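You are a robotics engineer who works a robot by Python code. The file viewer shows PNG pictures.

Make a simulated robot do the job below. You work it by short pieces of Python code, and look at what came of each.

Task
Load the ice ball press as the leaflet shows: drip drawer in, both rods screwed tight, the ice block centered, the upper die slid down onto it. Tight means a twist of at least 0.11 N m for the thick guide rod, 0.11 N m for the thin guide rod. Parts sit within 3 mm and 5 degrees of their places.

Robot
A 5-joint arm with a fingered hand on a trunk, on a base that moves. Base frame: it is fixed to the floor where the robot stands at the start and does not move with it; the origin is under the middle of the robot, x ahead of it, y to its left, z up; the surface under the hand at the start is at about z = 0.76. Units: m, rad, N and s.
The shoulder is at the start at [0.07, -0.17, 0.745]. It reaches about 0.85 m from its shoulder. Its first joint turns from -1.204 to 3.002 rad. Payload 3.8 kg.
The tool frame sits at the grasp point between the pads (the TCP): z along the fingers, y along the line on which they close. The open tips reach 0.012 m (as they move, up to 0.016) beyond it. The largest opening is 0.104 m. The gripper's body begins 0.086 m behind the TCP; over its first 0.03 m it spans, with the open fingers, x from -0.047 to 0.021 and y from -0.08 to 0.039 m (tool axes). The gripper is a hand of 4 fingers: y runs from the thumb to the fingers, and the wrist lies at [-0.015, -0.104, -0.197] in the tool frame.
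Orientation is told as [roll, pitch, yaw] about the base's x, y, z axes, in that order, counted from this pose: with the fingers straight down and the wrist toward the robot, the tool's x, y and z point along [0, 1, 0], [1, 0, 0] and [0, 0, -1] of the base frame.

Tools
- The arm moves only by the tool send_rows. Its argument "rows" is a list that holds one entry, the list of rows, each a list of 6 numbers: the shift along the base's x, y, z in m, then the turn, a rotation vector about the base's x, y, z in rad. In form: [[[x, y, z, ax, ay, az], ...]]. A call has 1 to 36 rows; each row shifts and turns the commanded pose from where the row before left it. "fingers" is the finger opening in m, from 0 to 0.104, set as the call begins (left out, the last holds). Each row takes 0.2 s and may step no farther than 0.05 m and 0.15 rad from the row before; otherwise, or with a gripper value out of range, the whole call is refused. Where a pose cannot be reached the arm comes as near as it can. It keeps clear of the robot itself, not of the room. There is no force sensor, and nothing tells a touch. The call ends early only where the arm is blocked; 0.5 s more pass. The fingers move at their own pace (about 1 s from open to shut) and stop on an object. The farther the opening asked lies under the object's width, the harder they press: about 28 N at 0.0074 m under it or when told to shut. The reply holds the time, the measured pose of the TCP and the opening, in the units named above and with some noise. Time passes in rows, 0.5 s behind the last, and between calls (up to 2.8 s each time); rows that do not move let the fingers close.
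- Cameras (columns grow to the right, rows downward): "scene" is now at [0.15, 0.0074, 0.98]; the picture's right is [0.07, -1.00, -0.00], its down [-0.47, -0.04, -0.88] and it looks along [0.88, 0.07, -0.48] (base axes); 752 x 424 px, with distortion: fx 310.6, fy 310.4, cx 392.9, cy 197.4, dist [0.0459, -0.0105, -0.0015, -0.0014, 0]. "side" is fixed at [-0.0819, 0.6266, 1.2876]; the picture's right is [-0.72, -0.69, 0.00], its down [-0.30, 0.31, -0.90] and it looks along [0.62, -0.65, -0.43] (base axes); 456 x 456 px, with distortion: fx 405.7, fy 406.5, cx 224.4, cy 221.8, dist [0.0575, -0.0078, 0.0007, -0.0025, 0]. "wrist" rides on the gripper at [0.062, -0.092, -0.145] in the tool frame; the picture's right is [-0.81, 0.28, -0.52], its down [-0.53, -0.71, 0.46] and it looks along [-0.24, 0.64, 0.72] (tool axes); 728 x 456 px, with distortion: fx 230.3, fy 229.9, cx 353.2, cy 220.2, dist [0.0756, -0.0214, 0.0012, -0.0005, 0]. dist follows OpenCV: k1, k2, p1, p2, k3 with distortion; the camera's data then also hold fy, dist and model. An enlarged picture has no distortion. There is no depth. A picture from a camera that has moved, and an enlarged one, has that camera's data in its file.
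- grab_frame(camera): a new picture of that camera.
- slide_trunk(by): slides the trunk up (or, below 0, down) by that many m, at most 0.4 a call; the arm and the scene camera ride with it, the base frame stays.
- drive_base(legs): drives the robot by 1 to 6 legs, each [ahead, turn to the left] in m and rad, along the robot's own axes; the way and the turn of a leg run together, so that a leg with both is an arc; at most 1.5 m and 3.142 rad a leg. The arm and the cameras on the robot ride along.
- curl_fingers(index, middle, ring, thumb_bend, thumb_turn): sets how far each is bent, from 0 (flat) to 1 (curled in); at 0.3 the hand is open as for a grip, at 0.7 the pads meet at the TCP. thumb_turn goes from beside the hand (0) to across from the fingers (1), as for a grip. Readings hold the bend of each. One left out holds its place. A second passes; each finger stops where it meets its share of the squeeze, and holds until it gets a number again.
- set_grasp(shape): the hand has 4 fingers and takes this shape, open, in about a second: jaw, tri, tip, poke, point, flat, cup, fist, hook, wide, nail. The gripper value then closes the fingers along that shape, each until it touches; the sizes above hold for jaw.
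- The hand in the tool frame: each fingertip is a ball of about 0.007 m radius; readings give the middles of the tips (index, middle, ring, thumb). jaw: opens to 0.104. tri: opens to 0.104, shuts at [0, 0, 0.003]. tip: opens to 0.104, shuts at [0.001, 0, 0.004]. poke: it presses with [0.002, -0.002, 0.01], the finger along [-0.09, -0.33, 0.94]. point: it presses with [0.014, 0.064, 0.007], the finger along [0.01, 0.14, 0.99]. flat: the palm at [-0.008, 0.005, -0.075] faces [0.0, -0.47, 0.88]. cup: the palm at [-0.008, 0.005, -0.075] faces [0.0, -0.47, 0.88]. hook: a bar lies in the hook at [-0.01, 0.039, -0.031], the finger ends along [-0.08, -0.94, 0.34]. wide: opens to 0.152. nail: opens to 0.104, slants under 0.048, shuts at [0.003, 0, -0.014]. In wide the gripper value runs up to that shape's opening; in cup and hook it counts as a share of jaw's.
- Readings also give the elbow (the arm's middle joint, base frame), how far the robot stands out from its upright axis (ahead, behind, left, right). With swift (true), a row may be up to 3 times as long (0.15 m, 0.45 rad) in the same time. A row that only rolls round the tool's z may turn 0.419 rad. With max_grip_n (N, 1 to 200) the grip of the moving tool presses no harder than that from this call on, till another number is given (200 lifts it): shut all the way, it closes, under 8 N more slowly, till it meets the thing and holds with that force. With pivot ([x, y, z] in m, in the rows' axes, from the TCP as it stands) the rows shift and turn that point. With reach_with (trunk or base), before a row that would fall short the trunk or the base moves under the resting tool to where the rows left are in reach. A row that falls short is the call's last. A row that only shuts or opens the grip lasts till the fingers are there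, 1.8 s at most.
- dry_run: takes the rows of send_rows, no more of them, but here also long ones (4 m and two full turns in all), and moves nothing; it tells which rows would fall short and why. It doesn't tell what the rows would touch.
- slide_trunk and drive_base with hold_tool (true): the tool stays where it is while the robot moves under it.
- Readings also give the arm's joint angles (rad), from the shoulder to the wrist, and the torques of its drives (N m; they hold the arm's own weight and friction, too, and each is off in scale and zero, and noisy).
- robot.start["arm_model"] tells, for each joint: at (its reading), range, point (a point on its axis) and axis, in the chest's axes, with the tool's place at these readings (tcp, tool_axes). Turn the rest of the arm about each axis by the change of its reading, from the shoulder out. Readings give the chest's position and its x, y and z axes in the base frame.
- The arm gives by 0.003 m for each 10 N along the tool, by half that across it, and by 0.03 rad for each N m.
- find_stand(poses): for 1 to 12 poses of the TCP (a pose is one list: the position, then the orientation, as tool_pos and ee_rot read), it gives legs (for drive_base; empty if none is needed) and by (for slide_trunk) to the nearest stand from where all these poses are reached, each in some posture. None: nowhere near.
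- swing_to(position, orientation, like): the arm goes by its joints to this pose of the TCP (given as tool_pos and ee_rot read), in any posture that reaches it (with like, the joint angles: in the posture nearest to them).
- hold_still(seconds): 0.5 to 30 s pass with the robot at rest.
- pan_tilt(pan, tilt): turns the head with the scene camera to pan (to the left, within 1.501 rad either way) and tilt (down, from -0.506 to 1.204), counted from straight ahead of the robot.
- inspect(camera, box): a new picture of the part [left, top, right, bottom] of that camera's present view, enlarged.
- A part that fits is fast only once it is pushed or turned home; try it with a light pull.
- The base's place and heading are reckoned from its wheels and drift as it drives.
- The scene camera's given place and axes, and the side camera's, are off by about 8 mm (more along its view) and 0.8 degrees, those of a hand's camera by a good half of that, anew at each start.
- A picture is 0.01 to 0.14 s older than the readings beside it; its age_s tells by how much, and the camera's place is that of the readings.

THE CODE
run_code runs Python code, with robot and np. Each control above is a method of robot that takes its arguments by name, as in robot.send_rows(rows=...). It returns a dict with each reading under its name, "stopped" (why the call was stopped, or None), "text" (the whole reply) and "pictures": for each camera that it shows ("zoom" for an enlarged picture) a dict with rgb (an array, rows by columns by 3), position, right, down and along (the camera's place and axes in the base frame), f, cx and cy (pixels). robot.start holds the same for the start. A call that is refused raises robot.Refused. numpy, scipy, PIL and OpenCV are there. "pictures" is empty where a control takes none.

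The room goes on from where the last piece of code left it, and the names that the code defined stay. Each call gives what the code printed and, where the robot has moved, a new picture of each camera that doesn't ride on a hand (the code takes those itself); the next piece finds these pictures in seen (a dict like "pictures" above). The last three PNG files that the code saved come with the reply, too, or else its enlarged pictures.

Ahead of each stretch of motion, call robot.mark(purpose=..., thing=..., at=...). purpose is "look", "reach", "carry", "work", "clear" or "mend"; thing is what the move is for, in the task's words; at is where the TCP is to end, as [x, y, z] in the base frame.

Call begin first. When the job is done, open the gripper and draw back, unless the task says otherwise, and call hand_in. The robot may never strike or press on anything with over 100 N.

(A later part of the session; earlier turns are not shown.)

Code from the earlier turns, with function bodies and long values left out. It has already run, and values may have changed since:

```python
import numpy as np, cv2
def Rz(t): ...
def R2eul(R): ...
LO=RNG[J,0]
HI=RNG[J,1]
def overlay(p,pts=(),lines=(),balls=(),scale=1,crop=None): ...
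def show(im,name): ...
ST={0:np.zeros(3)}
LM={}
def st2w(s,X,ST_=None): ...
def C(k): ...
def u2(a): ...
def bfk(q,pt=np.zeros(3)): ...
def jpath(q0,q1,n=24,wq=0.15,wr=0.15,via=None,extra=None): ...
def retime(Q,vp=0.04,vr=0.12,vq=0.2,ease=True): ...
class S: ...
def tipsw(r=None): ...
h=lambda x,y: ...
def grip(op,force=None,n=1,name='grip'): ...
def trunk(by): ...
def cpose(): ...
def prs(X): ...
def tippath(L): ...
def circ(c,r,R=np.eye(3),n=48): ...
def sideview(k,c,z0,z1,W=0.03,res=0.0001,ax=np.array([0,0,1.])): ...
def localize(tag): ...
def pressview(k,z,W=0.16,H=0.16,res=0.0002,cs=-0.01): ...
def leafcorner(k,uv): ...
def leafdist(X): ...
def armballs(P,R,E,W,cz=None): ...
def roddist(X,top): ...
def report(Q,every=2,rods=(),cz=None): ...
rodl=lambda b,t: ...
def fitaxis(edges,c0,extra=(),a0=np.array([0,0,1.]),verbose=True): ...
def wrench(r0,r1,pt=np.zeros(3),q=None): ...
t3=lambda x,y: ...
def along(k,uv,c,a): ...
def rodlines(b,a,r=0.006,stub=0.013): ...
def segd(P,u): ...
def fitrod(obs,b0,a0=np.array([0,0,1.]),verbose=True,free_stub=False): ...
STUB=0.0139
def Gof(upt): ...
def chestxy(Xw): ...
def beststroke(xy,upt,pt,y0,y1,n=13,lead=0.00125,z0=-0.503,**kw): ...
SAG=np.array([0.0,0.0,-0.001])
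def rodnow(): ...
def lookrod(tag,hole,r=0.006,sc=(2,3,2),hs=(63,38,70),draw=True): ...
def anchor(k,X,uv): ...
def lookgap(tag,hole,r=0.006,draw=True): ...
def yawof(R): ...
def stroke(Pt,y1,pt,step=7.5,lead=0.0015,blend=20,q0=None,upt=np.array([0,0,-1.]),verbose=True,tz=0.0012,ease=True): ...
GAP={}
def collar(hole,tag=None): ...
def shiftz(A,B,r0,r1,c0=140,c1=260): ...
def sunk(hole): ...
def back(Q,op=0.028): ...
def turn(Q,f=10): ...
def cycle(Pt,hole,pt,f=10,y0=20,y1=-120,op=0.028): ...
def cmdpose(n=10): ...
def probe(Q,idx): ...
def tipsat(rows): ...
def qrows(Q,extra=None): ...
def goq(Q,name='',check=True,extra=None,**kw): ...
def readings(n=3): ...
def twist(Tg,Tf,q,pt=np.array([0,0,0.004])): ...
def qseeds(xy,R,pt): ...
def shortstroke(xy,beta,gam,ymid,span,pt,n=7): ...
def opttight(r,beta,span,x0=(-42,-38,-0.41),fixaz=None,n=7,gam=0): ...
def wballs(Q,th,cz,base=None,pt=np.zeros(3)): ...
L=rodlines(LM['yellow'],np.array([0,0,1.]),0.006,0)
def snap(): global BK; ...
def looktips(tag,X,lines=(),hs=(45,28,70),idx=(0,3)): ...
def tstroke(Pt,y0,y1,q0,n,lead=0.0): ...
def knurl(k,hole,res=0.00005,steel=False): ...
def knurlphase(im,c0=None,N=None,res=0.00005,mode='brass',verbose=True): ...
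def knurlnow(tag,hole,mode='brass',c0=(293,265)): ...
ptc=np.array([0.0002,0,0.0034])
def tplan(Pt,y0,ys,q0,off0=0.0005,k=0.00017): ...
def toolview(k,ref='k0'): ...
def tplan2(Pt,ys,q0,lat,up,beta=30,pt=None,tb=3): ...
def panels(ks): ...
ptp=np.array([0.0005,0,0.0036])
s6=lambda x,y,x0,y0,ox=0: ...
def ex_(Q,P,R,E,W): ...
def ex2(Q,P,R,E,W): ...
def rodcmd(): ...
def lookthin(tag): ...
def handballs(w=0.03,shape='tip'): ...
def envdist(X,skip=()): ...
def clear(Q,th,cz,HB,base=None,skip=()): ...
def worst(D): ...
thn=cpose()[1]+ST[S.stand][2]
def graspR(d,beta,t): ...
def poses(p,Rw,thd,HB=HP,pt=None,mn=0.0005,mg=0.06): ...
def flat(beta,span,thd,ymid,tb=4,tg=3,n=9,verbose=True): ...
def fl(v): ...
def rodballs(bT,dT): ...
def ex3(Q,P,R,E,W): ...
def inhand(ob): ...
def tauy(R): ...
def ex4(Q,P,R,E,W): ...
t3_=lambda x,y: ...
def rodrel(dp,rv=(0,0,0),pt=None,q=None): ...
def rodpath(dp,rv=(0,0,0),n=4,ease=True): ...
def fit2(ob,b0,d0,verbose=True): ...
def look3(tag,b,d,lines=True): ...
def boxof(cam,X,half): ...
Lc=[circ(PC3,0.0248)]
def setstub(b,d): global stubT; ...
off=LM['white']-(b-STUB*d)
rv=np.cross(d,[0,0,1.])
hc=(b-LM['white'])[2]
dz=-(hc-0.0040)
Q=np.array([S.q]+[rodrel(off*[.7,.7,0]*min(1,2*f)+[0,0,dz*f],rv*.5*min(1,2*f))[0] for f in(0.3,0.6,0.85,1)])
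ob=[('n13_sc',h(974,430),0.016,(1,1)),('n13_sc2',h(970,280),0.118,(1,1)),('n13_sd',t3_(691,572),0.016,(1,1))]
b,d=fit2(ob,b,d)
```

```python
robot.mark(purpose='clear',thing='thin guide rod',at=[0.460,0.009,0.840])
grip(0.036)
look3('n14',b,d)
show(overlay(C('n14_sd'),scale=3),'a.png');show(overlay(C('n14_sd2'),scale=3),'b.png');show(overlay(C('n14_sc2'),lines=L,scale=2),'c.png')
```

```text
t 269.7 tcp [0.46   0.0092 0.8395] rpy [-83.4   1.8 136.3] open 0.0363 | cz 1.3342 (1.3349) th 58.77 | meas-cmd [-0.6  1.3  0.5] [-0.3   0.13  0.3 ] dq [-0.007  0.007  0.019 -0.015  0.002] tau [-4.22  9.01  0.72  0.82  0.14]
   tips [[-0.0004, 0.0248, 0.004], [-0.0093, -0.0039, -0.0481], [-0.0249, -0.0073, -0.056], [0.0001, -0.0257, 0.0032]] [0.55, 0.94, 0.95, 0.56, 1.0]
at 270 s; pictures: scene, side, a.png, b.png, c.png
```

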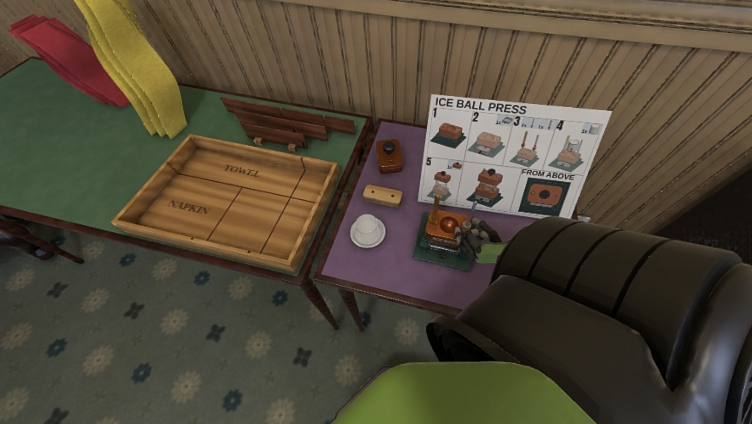

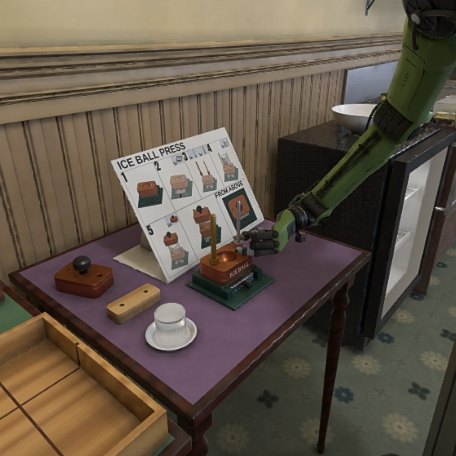

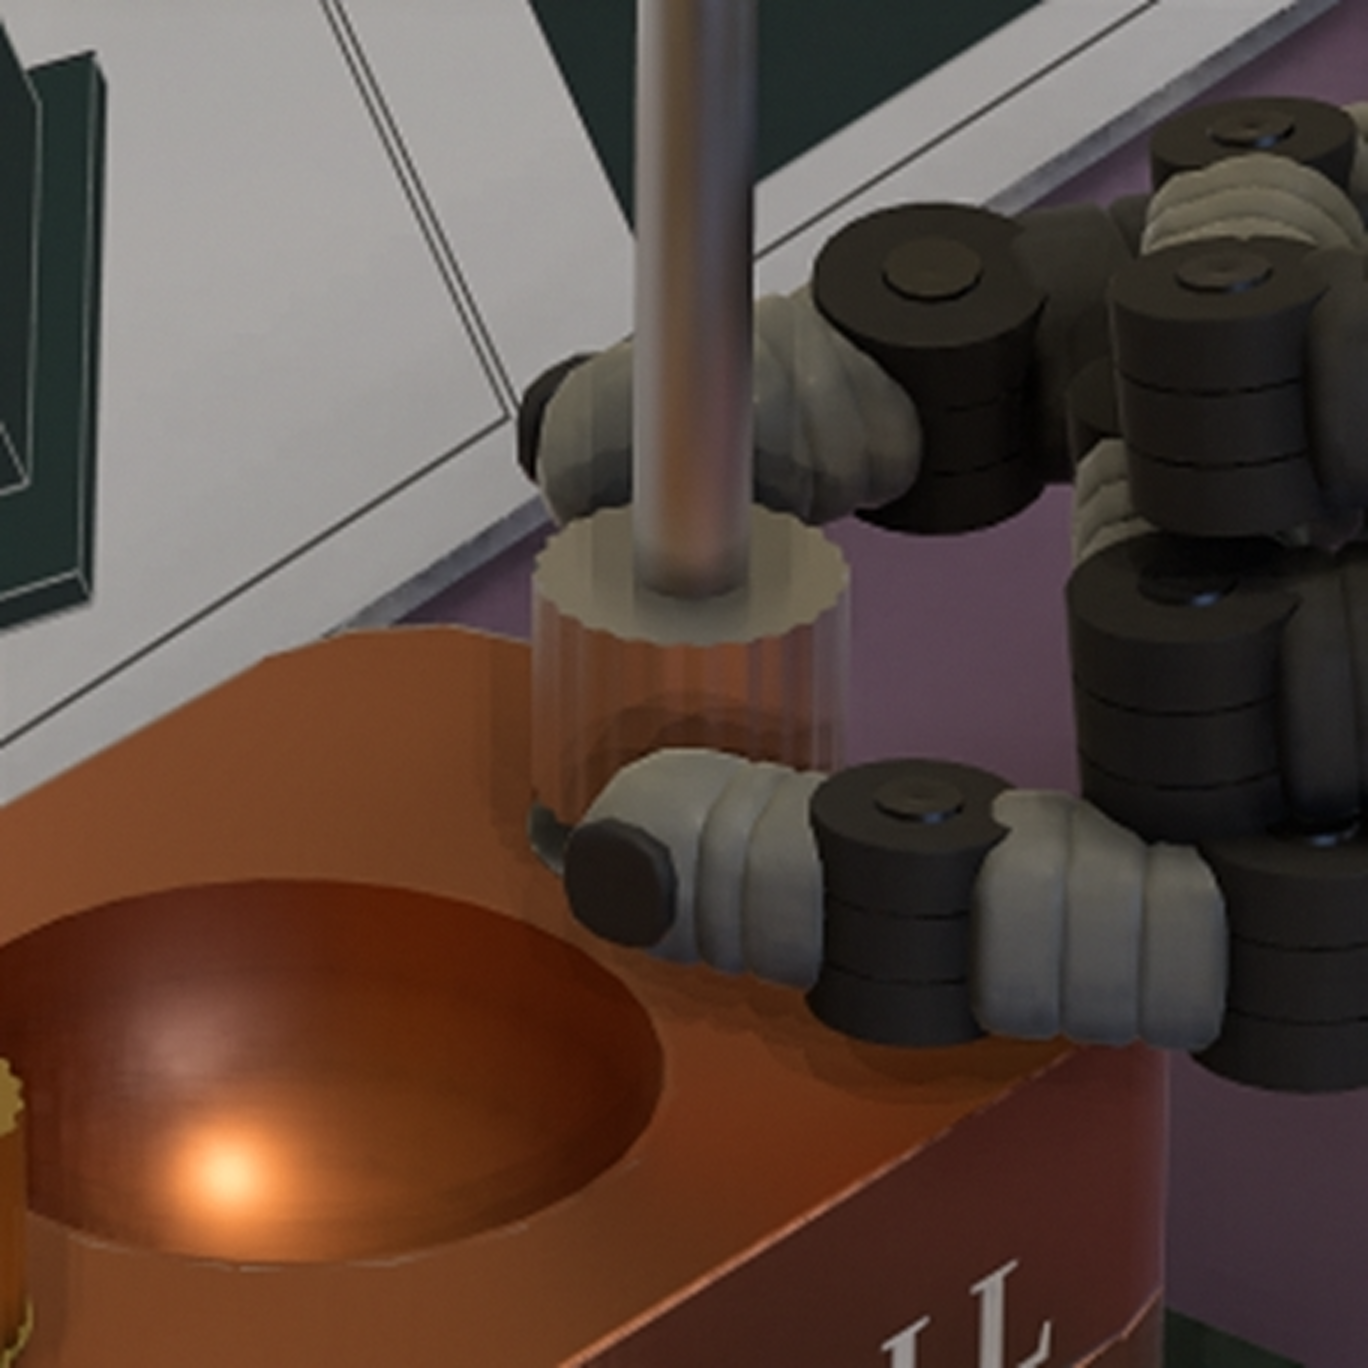

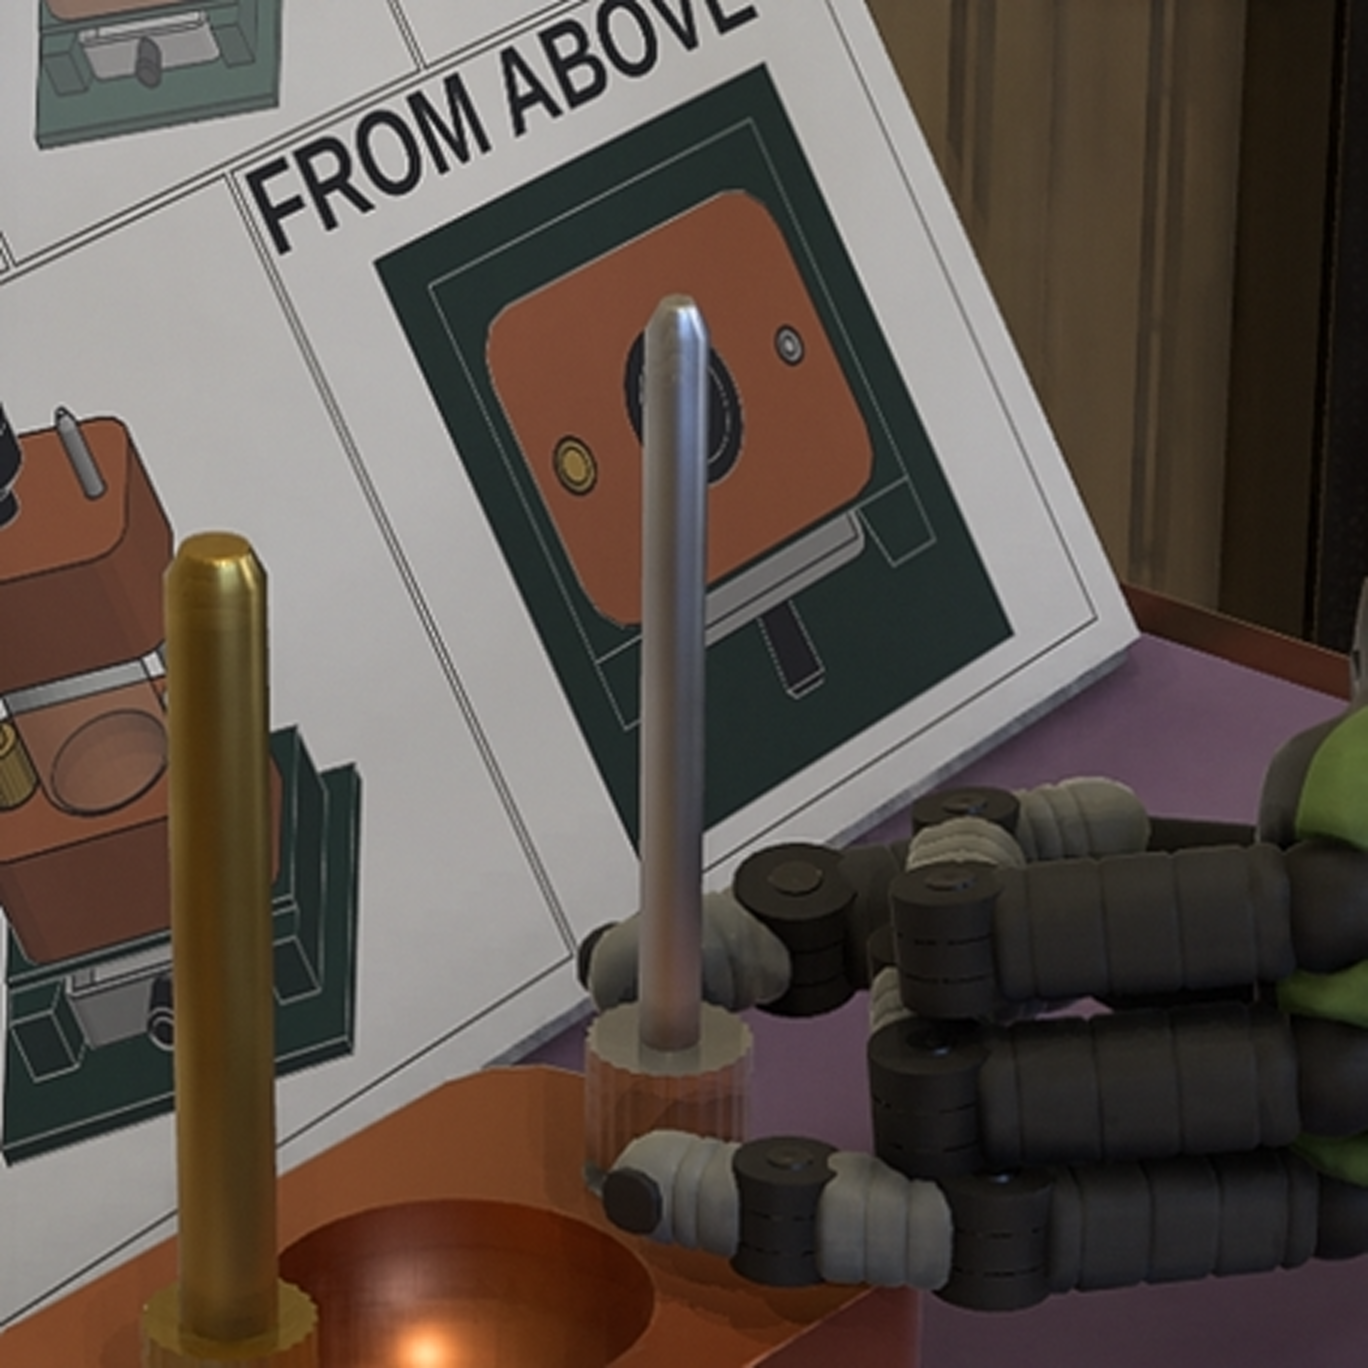

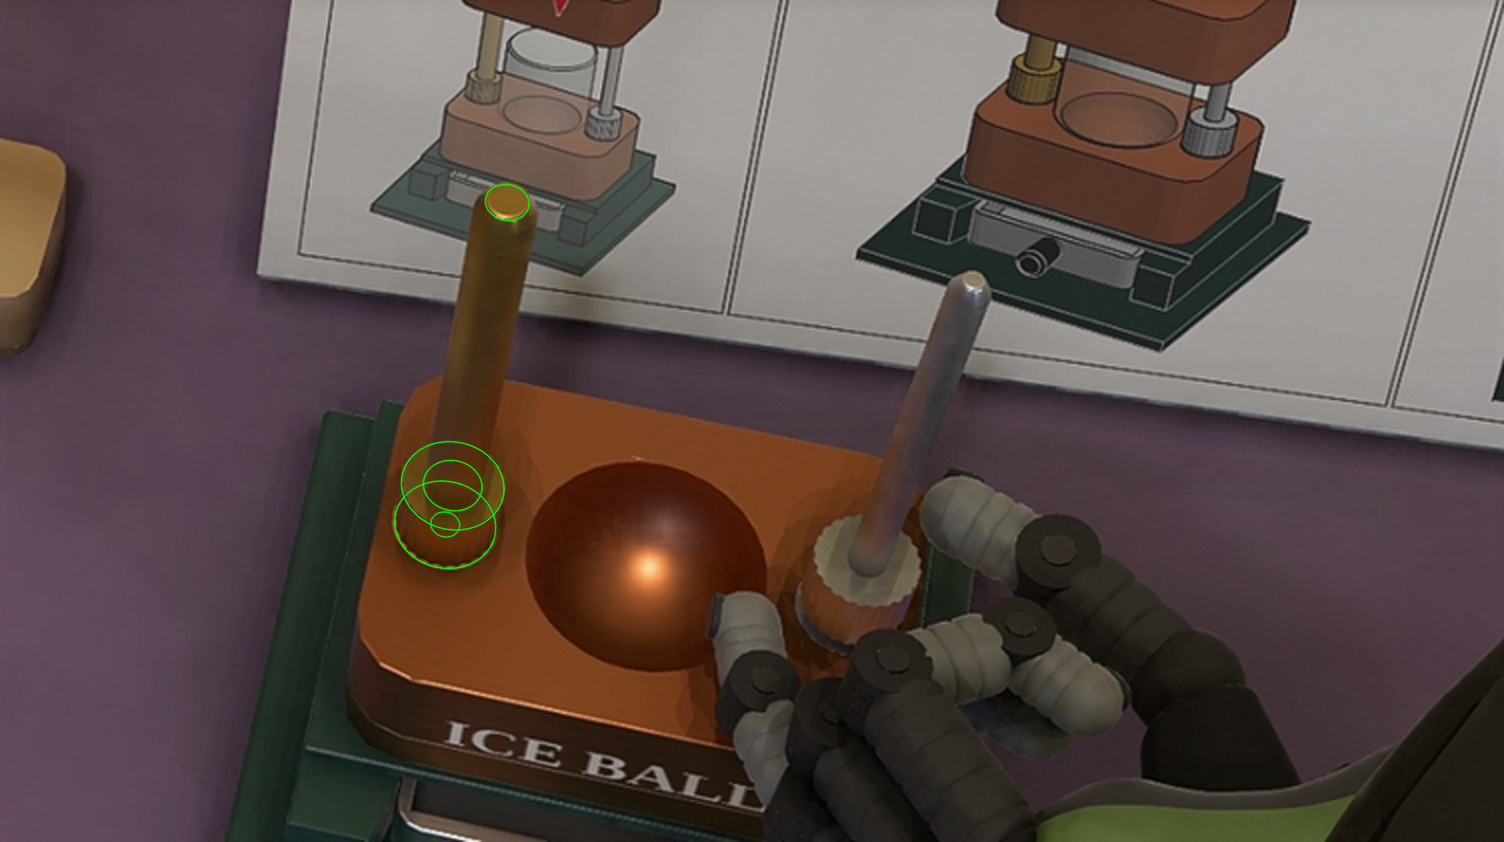

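```python
GAP['white']=[];collar('white')
ttop=LM['white']+[0,0,0.00366+0.118]
cp,th=cpose();thw=th+ST[S.stand][2];cwld=st2w(S.stand,cp+SAG);print(cwld,ptp)
Pw=ttop-[0,0,0.0150];rel=Rz(-thw)@(Pw-cwld);print(rel,np.hypot(*rel[:2]),np.degrees(np.arctan2(rel[1],rel[0])))
z,qs,bb=beststroke(rel[:2],np.array([0,0,-1.]),ptp,20,-120,tz=0.0012)
print(z,qs[0].round(3),qs[-1].round(3));print((bb*[0.3,0.3,1.2,5,3,0.5]).round(1).T)
czT=Pw[2]-z-SAG[2];print(czT,czT-S.cz)
Pt=np.r_[rel[:2],z];qT=qs[0]
HBo=handballs(0.032)
def envq(Q,cz,HB):
    P,R,_,E,W=bfk(np.atleast_2d(Q));c=np.r_[cwld[:2],cz+SAG[2]];Rb=Rz(thw)
    Pw=P@Rb.T+c;Rw=Rb@R
    X=Pw[:,None]+np.einsum('nij,kj->nki',Rw,HB[:,:3])
    return roddist(X,ttop)-0.004-HB[:,3],Pw,Rw
def extra(Q,P,R,E,W):
    dd=envq(Q,czT,HBo)[0];c=clear(Q,thw,czT,HBo)
    return np.r_[3*np.maximum(0,0.012-dd).ravel(),2*np.maximum(0,0.03-c['leaf']).ravel(),2*np.maximum(0,0.02-c['thick']).ravel()]
Qp=jpath(S.q,qT,n=20,extra=extra)
dd,Pw_,Rw_=envq(Qp,czT,HBo);c=clear(Qp,thw,czT,HBo)
for i in range(len(Qp)):print(i,Pw_[i],np.degrees(R2eul(Rw_[i])).round(0),Qp[i].round(2),'thin %.1f'%(dd[i].min()*1e3),{k:round(float(v[i].min())*1e3) for k,v in c.items() if k in('leaf','thick')})
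```

```text
[-0.0539 -0.0083  1.3332] [0.0005 0.     0.0036]
[ 0.2832 -0.4319 -0.4   ] 0.5164577880797696 -56.73961896514319
-0.5015844331203482 [-0.969  1.321  1.758 -0.001  1.014] [-0.214  0.578  1.846 -1.972  2.125]
[[ 0.  -0.  -0.  -0.  -0.   0.   0.   0.   0.   0.   0.  -0.  -0. ]
 [ 0.  -0.  -0.  -0.  -0.  -0.  -0.  -0.   0.   0.   0.  -0.  -0. ]
 [-0.1  0.1  0.1  0.   0.   0.   0.   0.  -0.  -0.  -0.   0.   0. ]
 [ 2.5 -0.6  0.5  0.8  0.3 -0.1 -0.1  0.  -0.   0.   0.1 -0.1 -0.8]
 [ 1.3 -0.8 -1.9 -1.4 -0.5  0.2  0.5  0.3 -0.1 -0.4 -0.3  0.2  1.2]
 [ 0.  -0.  -0.   0.   0.  -0.  -0.   0.  -0.  -0.   0.  -0.  -0. ]]
1.4357624554269612 0.10156245542696118
0 [0.4625 0.0023 0.9396] [-84.   2. 135.] [-0.65  0.72  1.14  1.1  -0.97] thin 10.2 {'leaf': 153, 'thick': 55}
1 [0.4638 0.0051 0.9396] [-79.  -1. 136.] [-0.67  0.75  1.18  1.05 -0.87] thin 11.7 {'leaf': 151, 'thick': 52}
2 [0.4658 0.0065 0.9396] [-75.  -4. 135.] [-0.69  0.78  1.22  1.01 -0.77] thin 11.9 {'leaf': 149, 'thick': 50}
3 [0.4678 0.0075 0.9398] [-70.  -6. 135.] [-0.71  0.82  1.25  0.96 -0.67] thin 11.9 {'leaf': 147, 'thick': 49}
4 [0.4698 0.0081 0.9402] [-65.  -8. 134.] [-0.73  0.86  1.29  0.92 -0.57] thin 11.9 {'leaf': 145, 'thick': 48}
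5 [0.4718 0.0083 0.9407] [-61. -10. 133.] [-0.75  0.89  1.32  0.87 -0.47] thin 11.7 {'leaf': 144, 'thick': 48}
6 [0.4741 0.0083 0.9407] [-56. -11. 131.] [-0.77  0.93  1.35  0.82 -0.37] thin 11.7 {'leaf': 142, 'thick': 48}
7 [0.4763 0.0081 0.9399] [-51. -12. 129.] [-0.78  0.97  1.38  0.77 -0.27] thin 11.8 {'leaf': 140, 'thick': 48}
8 [0.478  0.0081 0.9388] [-46. -13. 126.] [-0.79  1.    1.4   0.72 -0.17] thin 11.8 {'leaf': 139, 'thick': 48}
9 [0.4792 0.0081 0.9376] [-41. -13. 123.] [-0.81  1.03  1.43  0.66 -0.07] thin 11.9 {'leaf': 138, 'thick': 47}
10 [0.4798 0.0082 0.9364] [-36. -14. 119.] [-0.82  1.05  1.46  0.6   0.03] thin 11.9 {'leaf': 138, 'thick': 45}
11 [0.4799 0.0081 0.9353] [-32. -14. 115.] [-0.83  1.08  1.49  0.54  0.13] thin 11.9 {'leaf': 139, 'thick': 44}
12 [0.4795 0.008  0.9345] [-27. -13. 111.] [-0.85  1.11  1.52  0.48  0.23] thin 12.0 {'leaf': 140, 'thick': 43}
13 [0.4786 0.0078 0.9339] [-23. -12. 107.] [-0.86  1.13  1.55  0.42  0.32] thin 12.0 {'leaf': 142, 'thick': 42}
14 [0.4775 0.0074 0.9336] [-19. -11. 103.] [-0.88  1.16  1.58  0.36  0.42] thin 12.0 {'leaf': 145, 'thick': 41}
15 [0.476  0.0068 0.9336] [-16. -10.  99.] [-0.89  1.19  1.61  0.3   0.52] thin 12.0 {'leaf': 148, 'thick': 41}
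16 [0.4742 0.0061 0.9338] [-12.  -8.  95.] [-0.9   1.21  1.64  0.24  0.62] thin 12.0 {'leaf': 151, 'thick': 41}
17 [0.4722 0.0052 0.9342] [-10.  -7.  91.] [-0.92  1.24  1.67  0.18  0.72] thin 12.0 {'leaf': 154, 'thick': 41}
18 [0.4698 0.0043 0.9348] [-7. -5. 87.] [-0.94  1.27  1.7   0.12  0.82] thin 11.9 {'leaf': 154, 'thick': 42}
19 [0.4669 0.0036 0.9357] [-5. -3. 82.] [-0.95  1.3   1.73  0.06  0.92] thin 11.7 {'leaf': 156, 'thick': 42}
20 [0.4627 0.0043 0.9369] [-2. -1. 78.] [-0.97  1.32  1.76 -0.    1.01] thin 11.2 {'leaf': 158, 'thick': 41}
at 270 s; pictures: 1087_zoom.png
```

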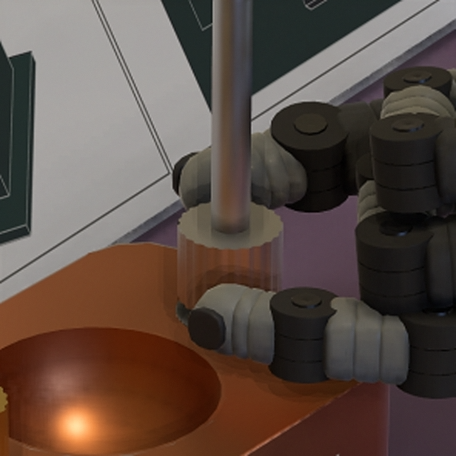

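```python
robot.mark(purpose='reach',thing='thin guide rod',at=[0.4627,0.0043,0.937])
Q=retime(Qp,vp=0.02,vr=0.12,vq=0.16);print(len(Q))
trunk(czT-S.cz)
goq(Q,'to_thin_top')
b=LM['white']+[0,0,0.00366];d=np.array([0,0,1.]);L2=rodlines(b,d,0.004,STUB)
looktips('p1',ttop-[0,0,0.012],lines=L2,hs=(40,25,60))
print(tipsw()[[0,3]],tipsw()[[0,3]].mean(0)-Pw)
```

```text
17
t 271.4 tcp [0.4593 0.0096 0.942 ] rpy [-83.4   1.8 136.4] open 0.0356 | cz 1.4358 (1.4357) th 58.77 | meas-cmd [-1.3  1.7  1.4] [-0.3   0.13  0.35] dq [-0.009  0.007  0.021 -0.015  0.002] tau [-3.65  9.    1.13  0.85  0.11]
t 275.1 tcp [0.4611 0.0107 0.9382] rpy [-2.5 -1.4 78.7] open 0.0356 | cz 1.4358 (1.4358) th 58.77 | meas-cmd [0.3 0.9 0.3] [ 0.15 -0.01 -0.06] dq [ 0.002  0.     0.007 -0.008 -0.   ] tau [-0.24  8.27  0.06  0.39  0.13]
[[ 0.4683  0.03    0.935 ]
 [ 0.4578 -0.02    0.9344]] [0.0006 0.0006 0.0015]
at 275 s; pictures: scene, side, a.png, b.png, c.png
```

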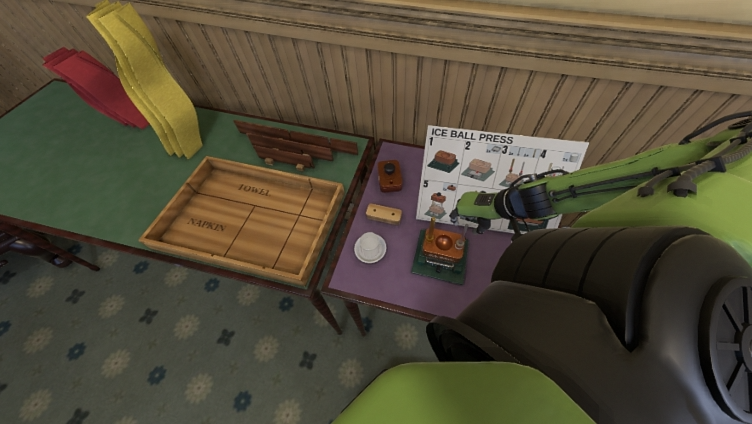

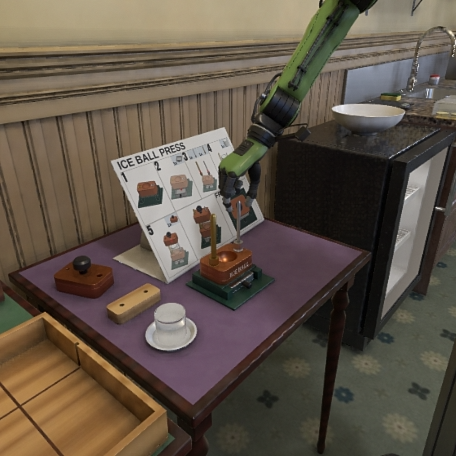

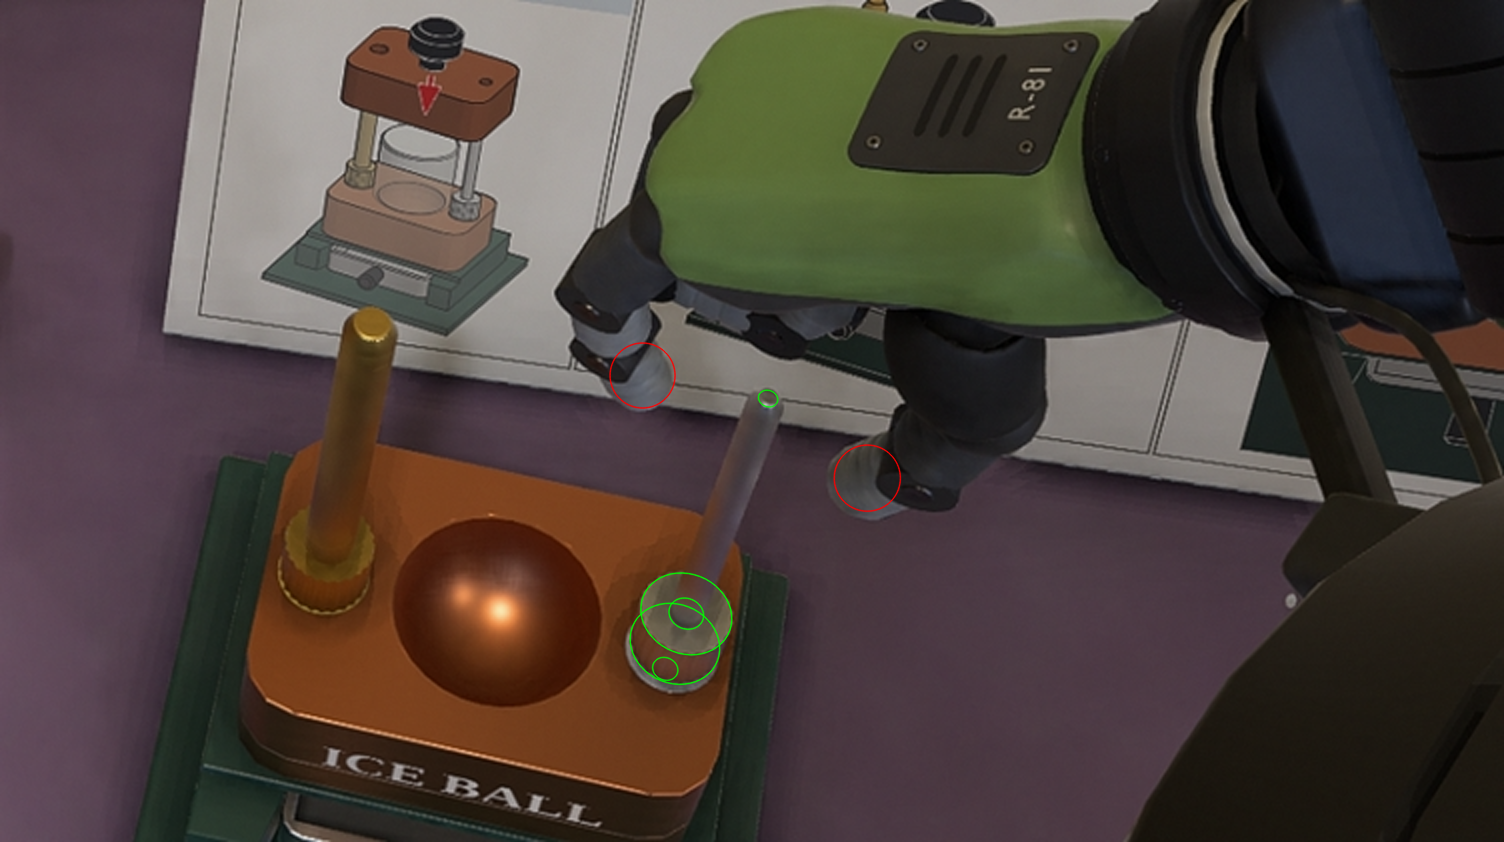

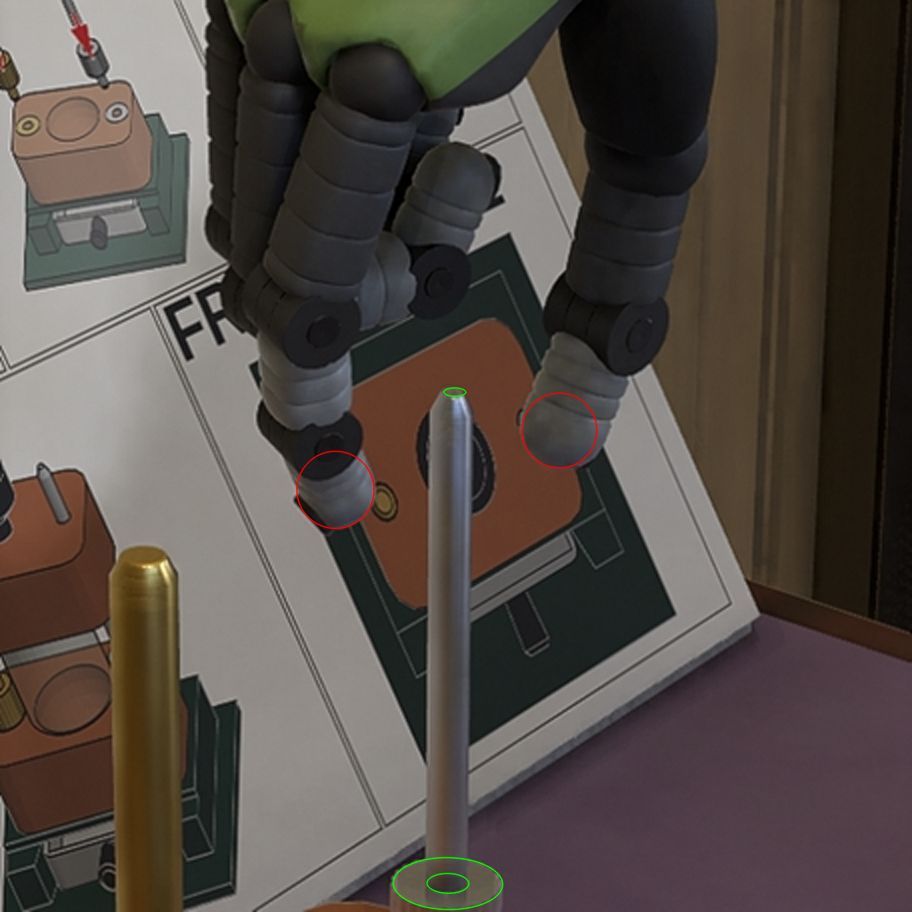

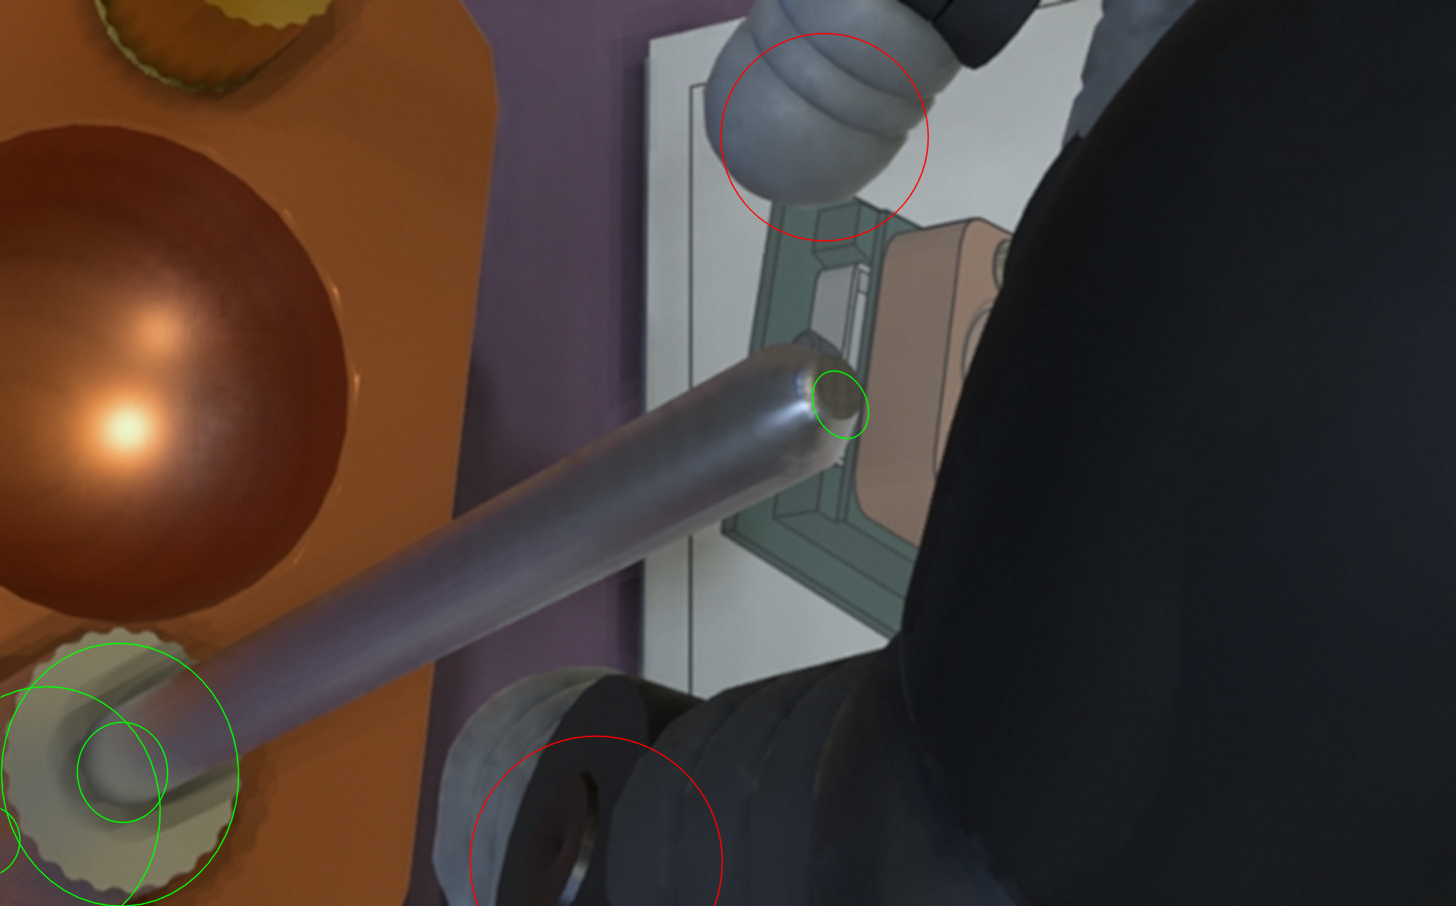

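```python
robot.mark(purpose='work',thing='thin guide rod, screw in',at=[0.4627,0.0043,0.936])
Qd=stroke(Pt,-120,ptp,step=7.6,lead=0.00125,blend=1)
turn(Qd,10);collar('white');print('sunk',sunk('white'))
looktips('p2',ttop-[0,0,0.012],lines=L2,hs=(40,25,60))
print(tipsw()[[0,3]],tipsw()[[0,3]].mean(0)-Pw)
```

```text
dz [-0.1  0.   0.1  0.1  0.   0.   0.  -0.   0.   0.   0.   0.  -0.  -0.  -0.  -0.  -0.   0.   0.   0. ] 
b [ 1.1 -0.6 -0.1  0.7  0.9  0.6  0.3 -0.  -0.1 -0.1 -0.   0.  -0.  -0.   0.   0.   0.  -0.1 -0.5 -0.8] 
g [ 0.7 -0.7 -1.8 -1.9 -1.5 -1.  -0.4  0.   0.4  0.5  0.4  0.2 -0.  -0.3 -0.4 -0.4 -0.2  0.2  0.8  1.2] 
xy 0.0 margin 0.03 max dq 0.14
   grip [ 0.0012  0.0066 -0.0094 -0.003   0.0015 -0.0101] [-0.06  7.13 -0.76 -0.07  0.06]
t 281.7 tcp [0.4588 0.0129 0.9404] rpy [  0.7  -1.1 -61.3] open 0.0 | cz 1.4358 (1.4375) th 58.77 | meas-cmd [-1.2  3.1  3.1] [ 0.    0.16 -0.07] dq [ 0.006 -0.002  0.008 -0.014 -0.001] tau [ 0.31  8.98  1.93 -1.03  0.19]
   end  [ 0.0037 -0.0089 -0.009  -0.0018 -0.0072 -0.0042]
sunk 0.03
[[0.4598 0.0169 0.9404]
 [0.4524 0.0076 0.9383]] [-0.0063  0.0078  0.0062]
at 282 s; pictures: scene, side, a.png, b.png, c.png
```

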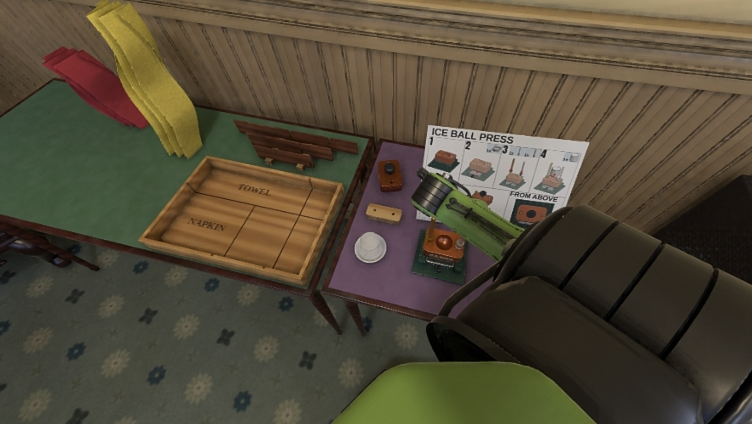

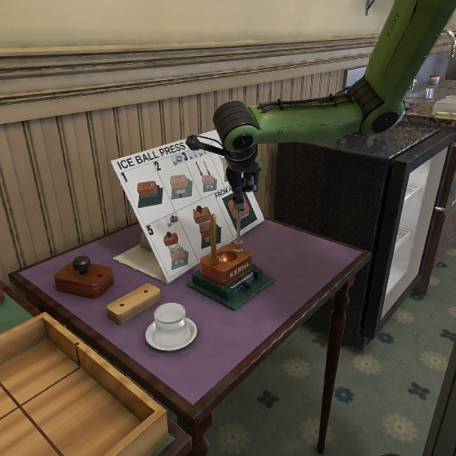

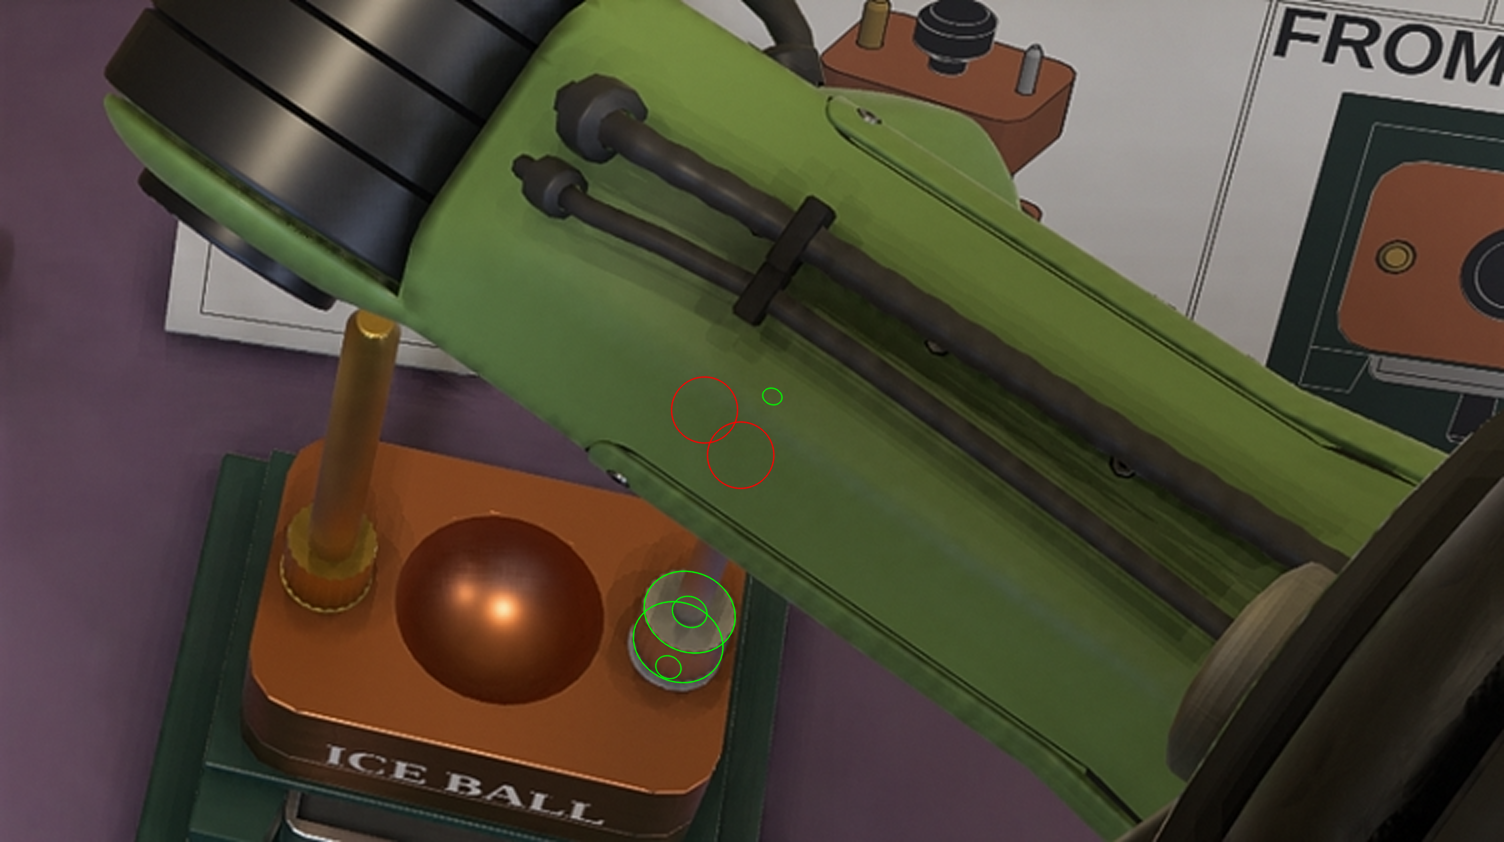

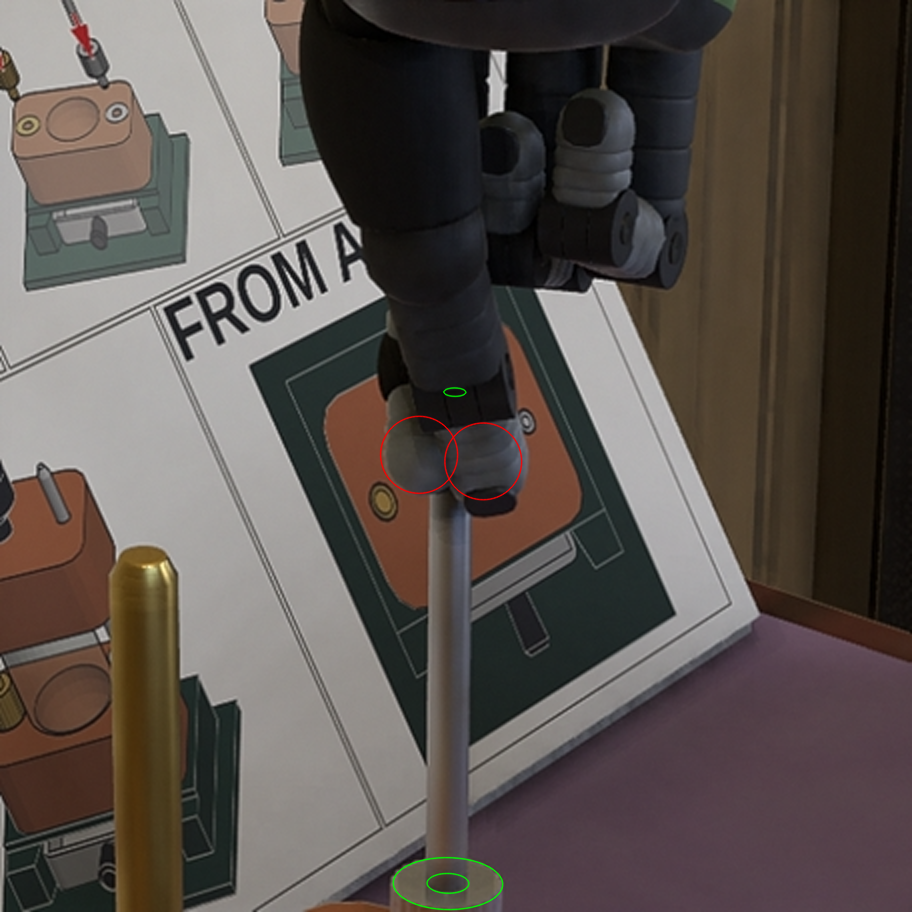

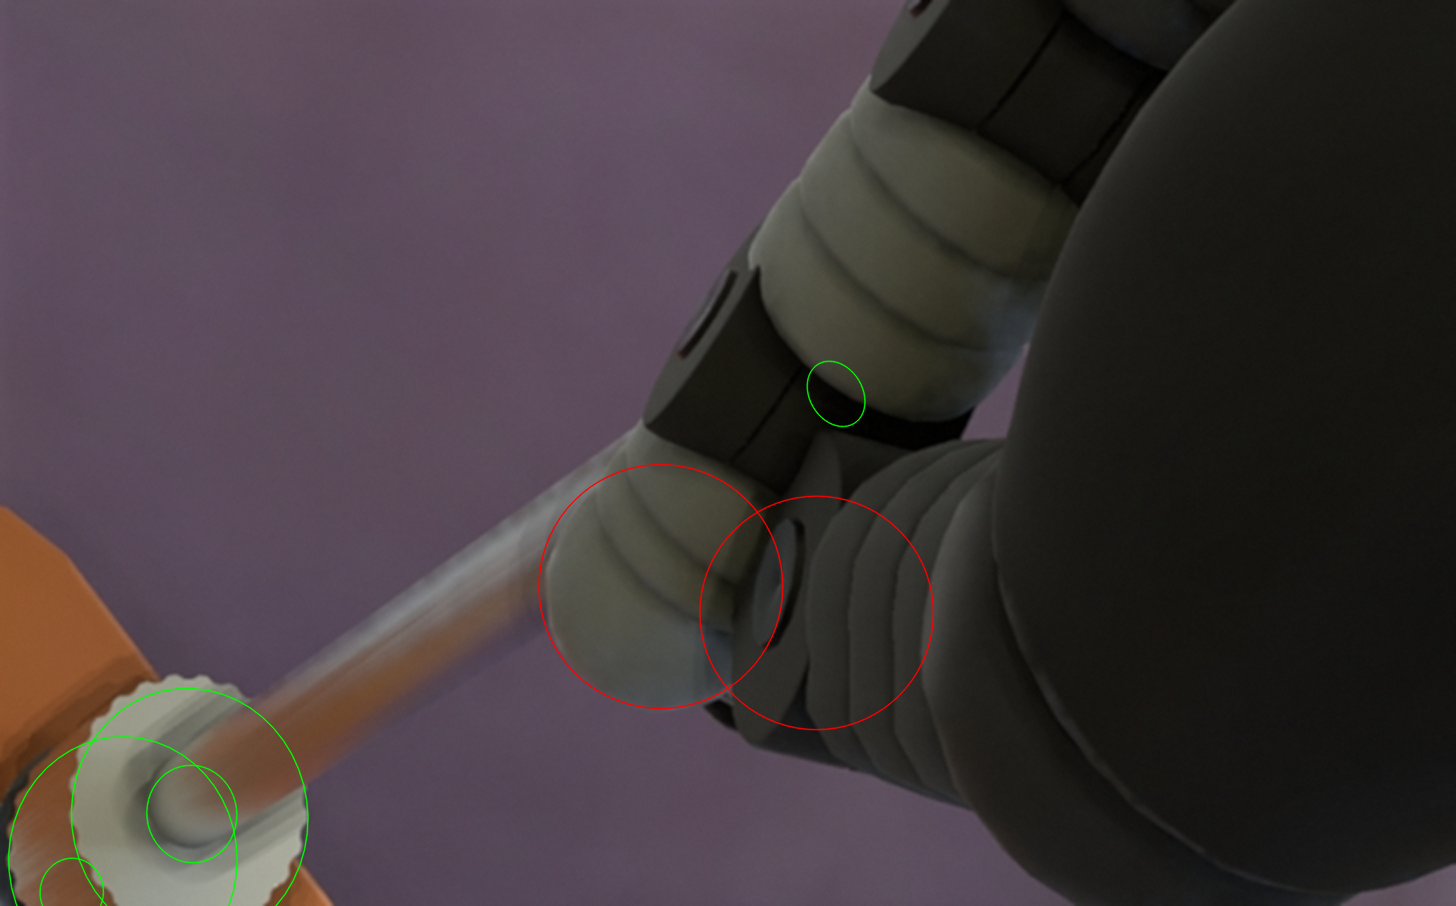

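```python
import time
def bgy(R):
    u=R[:,2,:];return np.arctan2(u[:,0],-u[:,2]),-np.arcsin(u[:,1]),np.arctan2(R[:,1,1],R[:,0,1])
def cres(q,Pt,ys,b0,b1,tz,tg,pt):
    P,R,_,_,_=bfk(q,pt);be,ga,ya=bgy(R);be=np.degrees(be)
    return np.c_[(P-Pt)/[0.0003,0.0003,tz],np.degrees(ga)/tg,np.degrees((ya-ys+np.pi)%(2*np.pi)-np.pi)/0.5,np.maximum(0,b0-be)/0.7+np.maximum(0,be-b1)/0.7,(be-(b0+b1)/2)/100,
                 (np.maximum(0,LO+0.06-q)+np.maximum(0,q-HI+0.06))/0.01]
def cfit(q,Pt,ys,b0=29,b1=55,tz=0.0015,tg=4,its=8,pt=None):
    pt=ptc if pt is None else pt;q=q.copy()
    for it in range(its):
        r=cres(q,Pt,ys,b0,b1,tz,tg,pt);A=np.stack([(cres(q+1e-6*np.eye(5)[j],Pt,ys,b0,b1,tz,tg,pt)-r)/1e-6 for j in range(5)],2)
        q-=np.clip(np.linalg.solve(A.transpose(0,2,1)@A+3*np.eye(5),A.transpose(0,2,1)@r[...,None])[...,0],-0.2,0.2)
    return q,cres(q,Pt,ys,b0,b1,tz,tg,pt)
t0=time.time()
azs=np.arange(-70,-9,4.);zs=np.arange(-0.50,-0.28,0.01);AZ,ZZ=[a.ravel() for a in np.meshgrid(azs,zs,indexing='ij')]
rw=0.5165;PT=np.c_[rw*np.cos(np.radians(AZ)),rw*np.sin(np.radians(AZ)),ZZ]
def sweep(PT,b0,b1,y0=-40,q0=(-0.73,1.2,2.1,-0.6,2.0),ys=np.arange(-160,81,5.)):
    n=len(PT);Qs=np.zeros((len(ys),n,5));Rs=np.zeros((len(ys),n,12));i0=int(np.argmin(abs(ys-y0)))
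    Qs[i0],Rs[i0]=cfit(np.tile(q0,(n,1)).astype(float),PT,np.full(n,np.radians(ys[i0])),b0,b1,its=25)
    for rng,s in((range(i0+1,len(ys)),-1),(range(i0-1,-1,-1),1)):
        for i in rng:Qs[i],Rs[i]=cfit(Qs[i+s],PT,np.full(n,np.radians(ys[i])),b0,b1,its=6)
    return ys,Qs,Rs
ys,Qs,Rs=sweep(PT,29,55);print(time.time()-t0)
def longest(ok):
    best=(0,0,0);s=None
    for i,v in enumerate(np.r_[ok,False]):
        if v and s is None:s=i
        if not v and s is not None:
            if i-s>best[0]:best=(i-s,s,i-1)
            s=None
    return best
def table(ys,Qs,Rs,lim=1.5):
    r=Rs.copy();r[...,6]=0;ok=np.abs(r).max(-1)<lim
    ok[1:]&=np.abs(np.diff(Qs,axis=0)).max(-1)<0.3
    Ls=np.array([longest(ok[:,j]) for j in range(ok.shape[1])]);return ok,Ls
ok,Ls=table(ys,Qs,Rs)
np.set_printoptions(linewidth=220)
print(zs.round(2));
for i,a in enumerate(azs):print(a,((Ls[:,0].reshape(len(azs),-1)[i]-1)*5).clip(0))
```

```text
2.228084087371826
[-0.5  -0.49 -0.48 -0.47 -0.46 -0.45 -0.44 -0.43 -0.42 -0.41 -0.4  -0.39 -0.38 -0.37 -0.36 -0.35 -0.34 -0.33 -0.32 -0.31 -0.3  -0.29]
-70.0 [25 30 30 35 35 35 30 25 15 10  5  0  0  0  0  0  0  0  0  0  0  0]
-66.0 [25 30 30 35 35 40 35 30 30 20 15  5  5  0  0  0  0  0  0  0  0  0]
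-62.0 [20 25 25 30 30 35 35 40 40 35 30 25 15 10  0  0  0  0  0  0  0  0]
-58.0 [20 20 25 25 30 30 35 40 40 45 40 40 30 25 25 10  0  0  0  0  0  0]
-54.0 [ 5 10 15 25 25 30 25 30 35 40 45 45 45 40 30 25 20 15  5  0  0  0]
-50.0 [30 30 25 15 10 15  0  0  5 10 15 20 25 25 25 25 35 30 20 10  0  0]
-46.0 [15 20 35 30 40 55 60 25 25 20 25 20 25 20 25 30  5  0  0  0  0  0]
-42.0 [10 10 20 25 25 30 35 45 45 65 35 35 30 25 30 15 30 10  0  0  0  0]
-38.0 [15 10 10 10  5 10 10 30 25 40 40 45 50 50 40 35 40 10 10  5  0  0]
-34.0 [10 10 10 10  5  5  5  5  5  5 10 25 15 20 20 45 50 35 40 30 15  5]
-30.0 [10  5  5  5  5 10 10 10  0  0  0  0  0  5  5  5 10 10 15 20 35 40]
-26.0 [ 0  0  0  0  0  0  0 10 10  5  5 10  5  0  0  0  0  0  0  0  5  0]
-22.0 [ 5  0  0  0  0  0  0  0  0  0  0  0  0  0  0  5 10 10 15  5 10  5]
-18.0 [10 15 15  5  5  5  5  5  5  5  5  0  0  0  0 10  5  5  5  5  5  5]
-14.0 [15 15 15 15  0  0  0  0  0  0  0  0  0  0  0  0  0  0  0  0  0  0]
-10.0 [20 20 20 20 20 20 20  5  5 20 20  5  5 20 20 20 20 20 20 20 20 20]
at 282 s; pictures: none, as the robot has not moved
```

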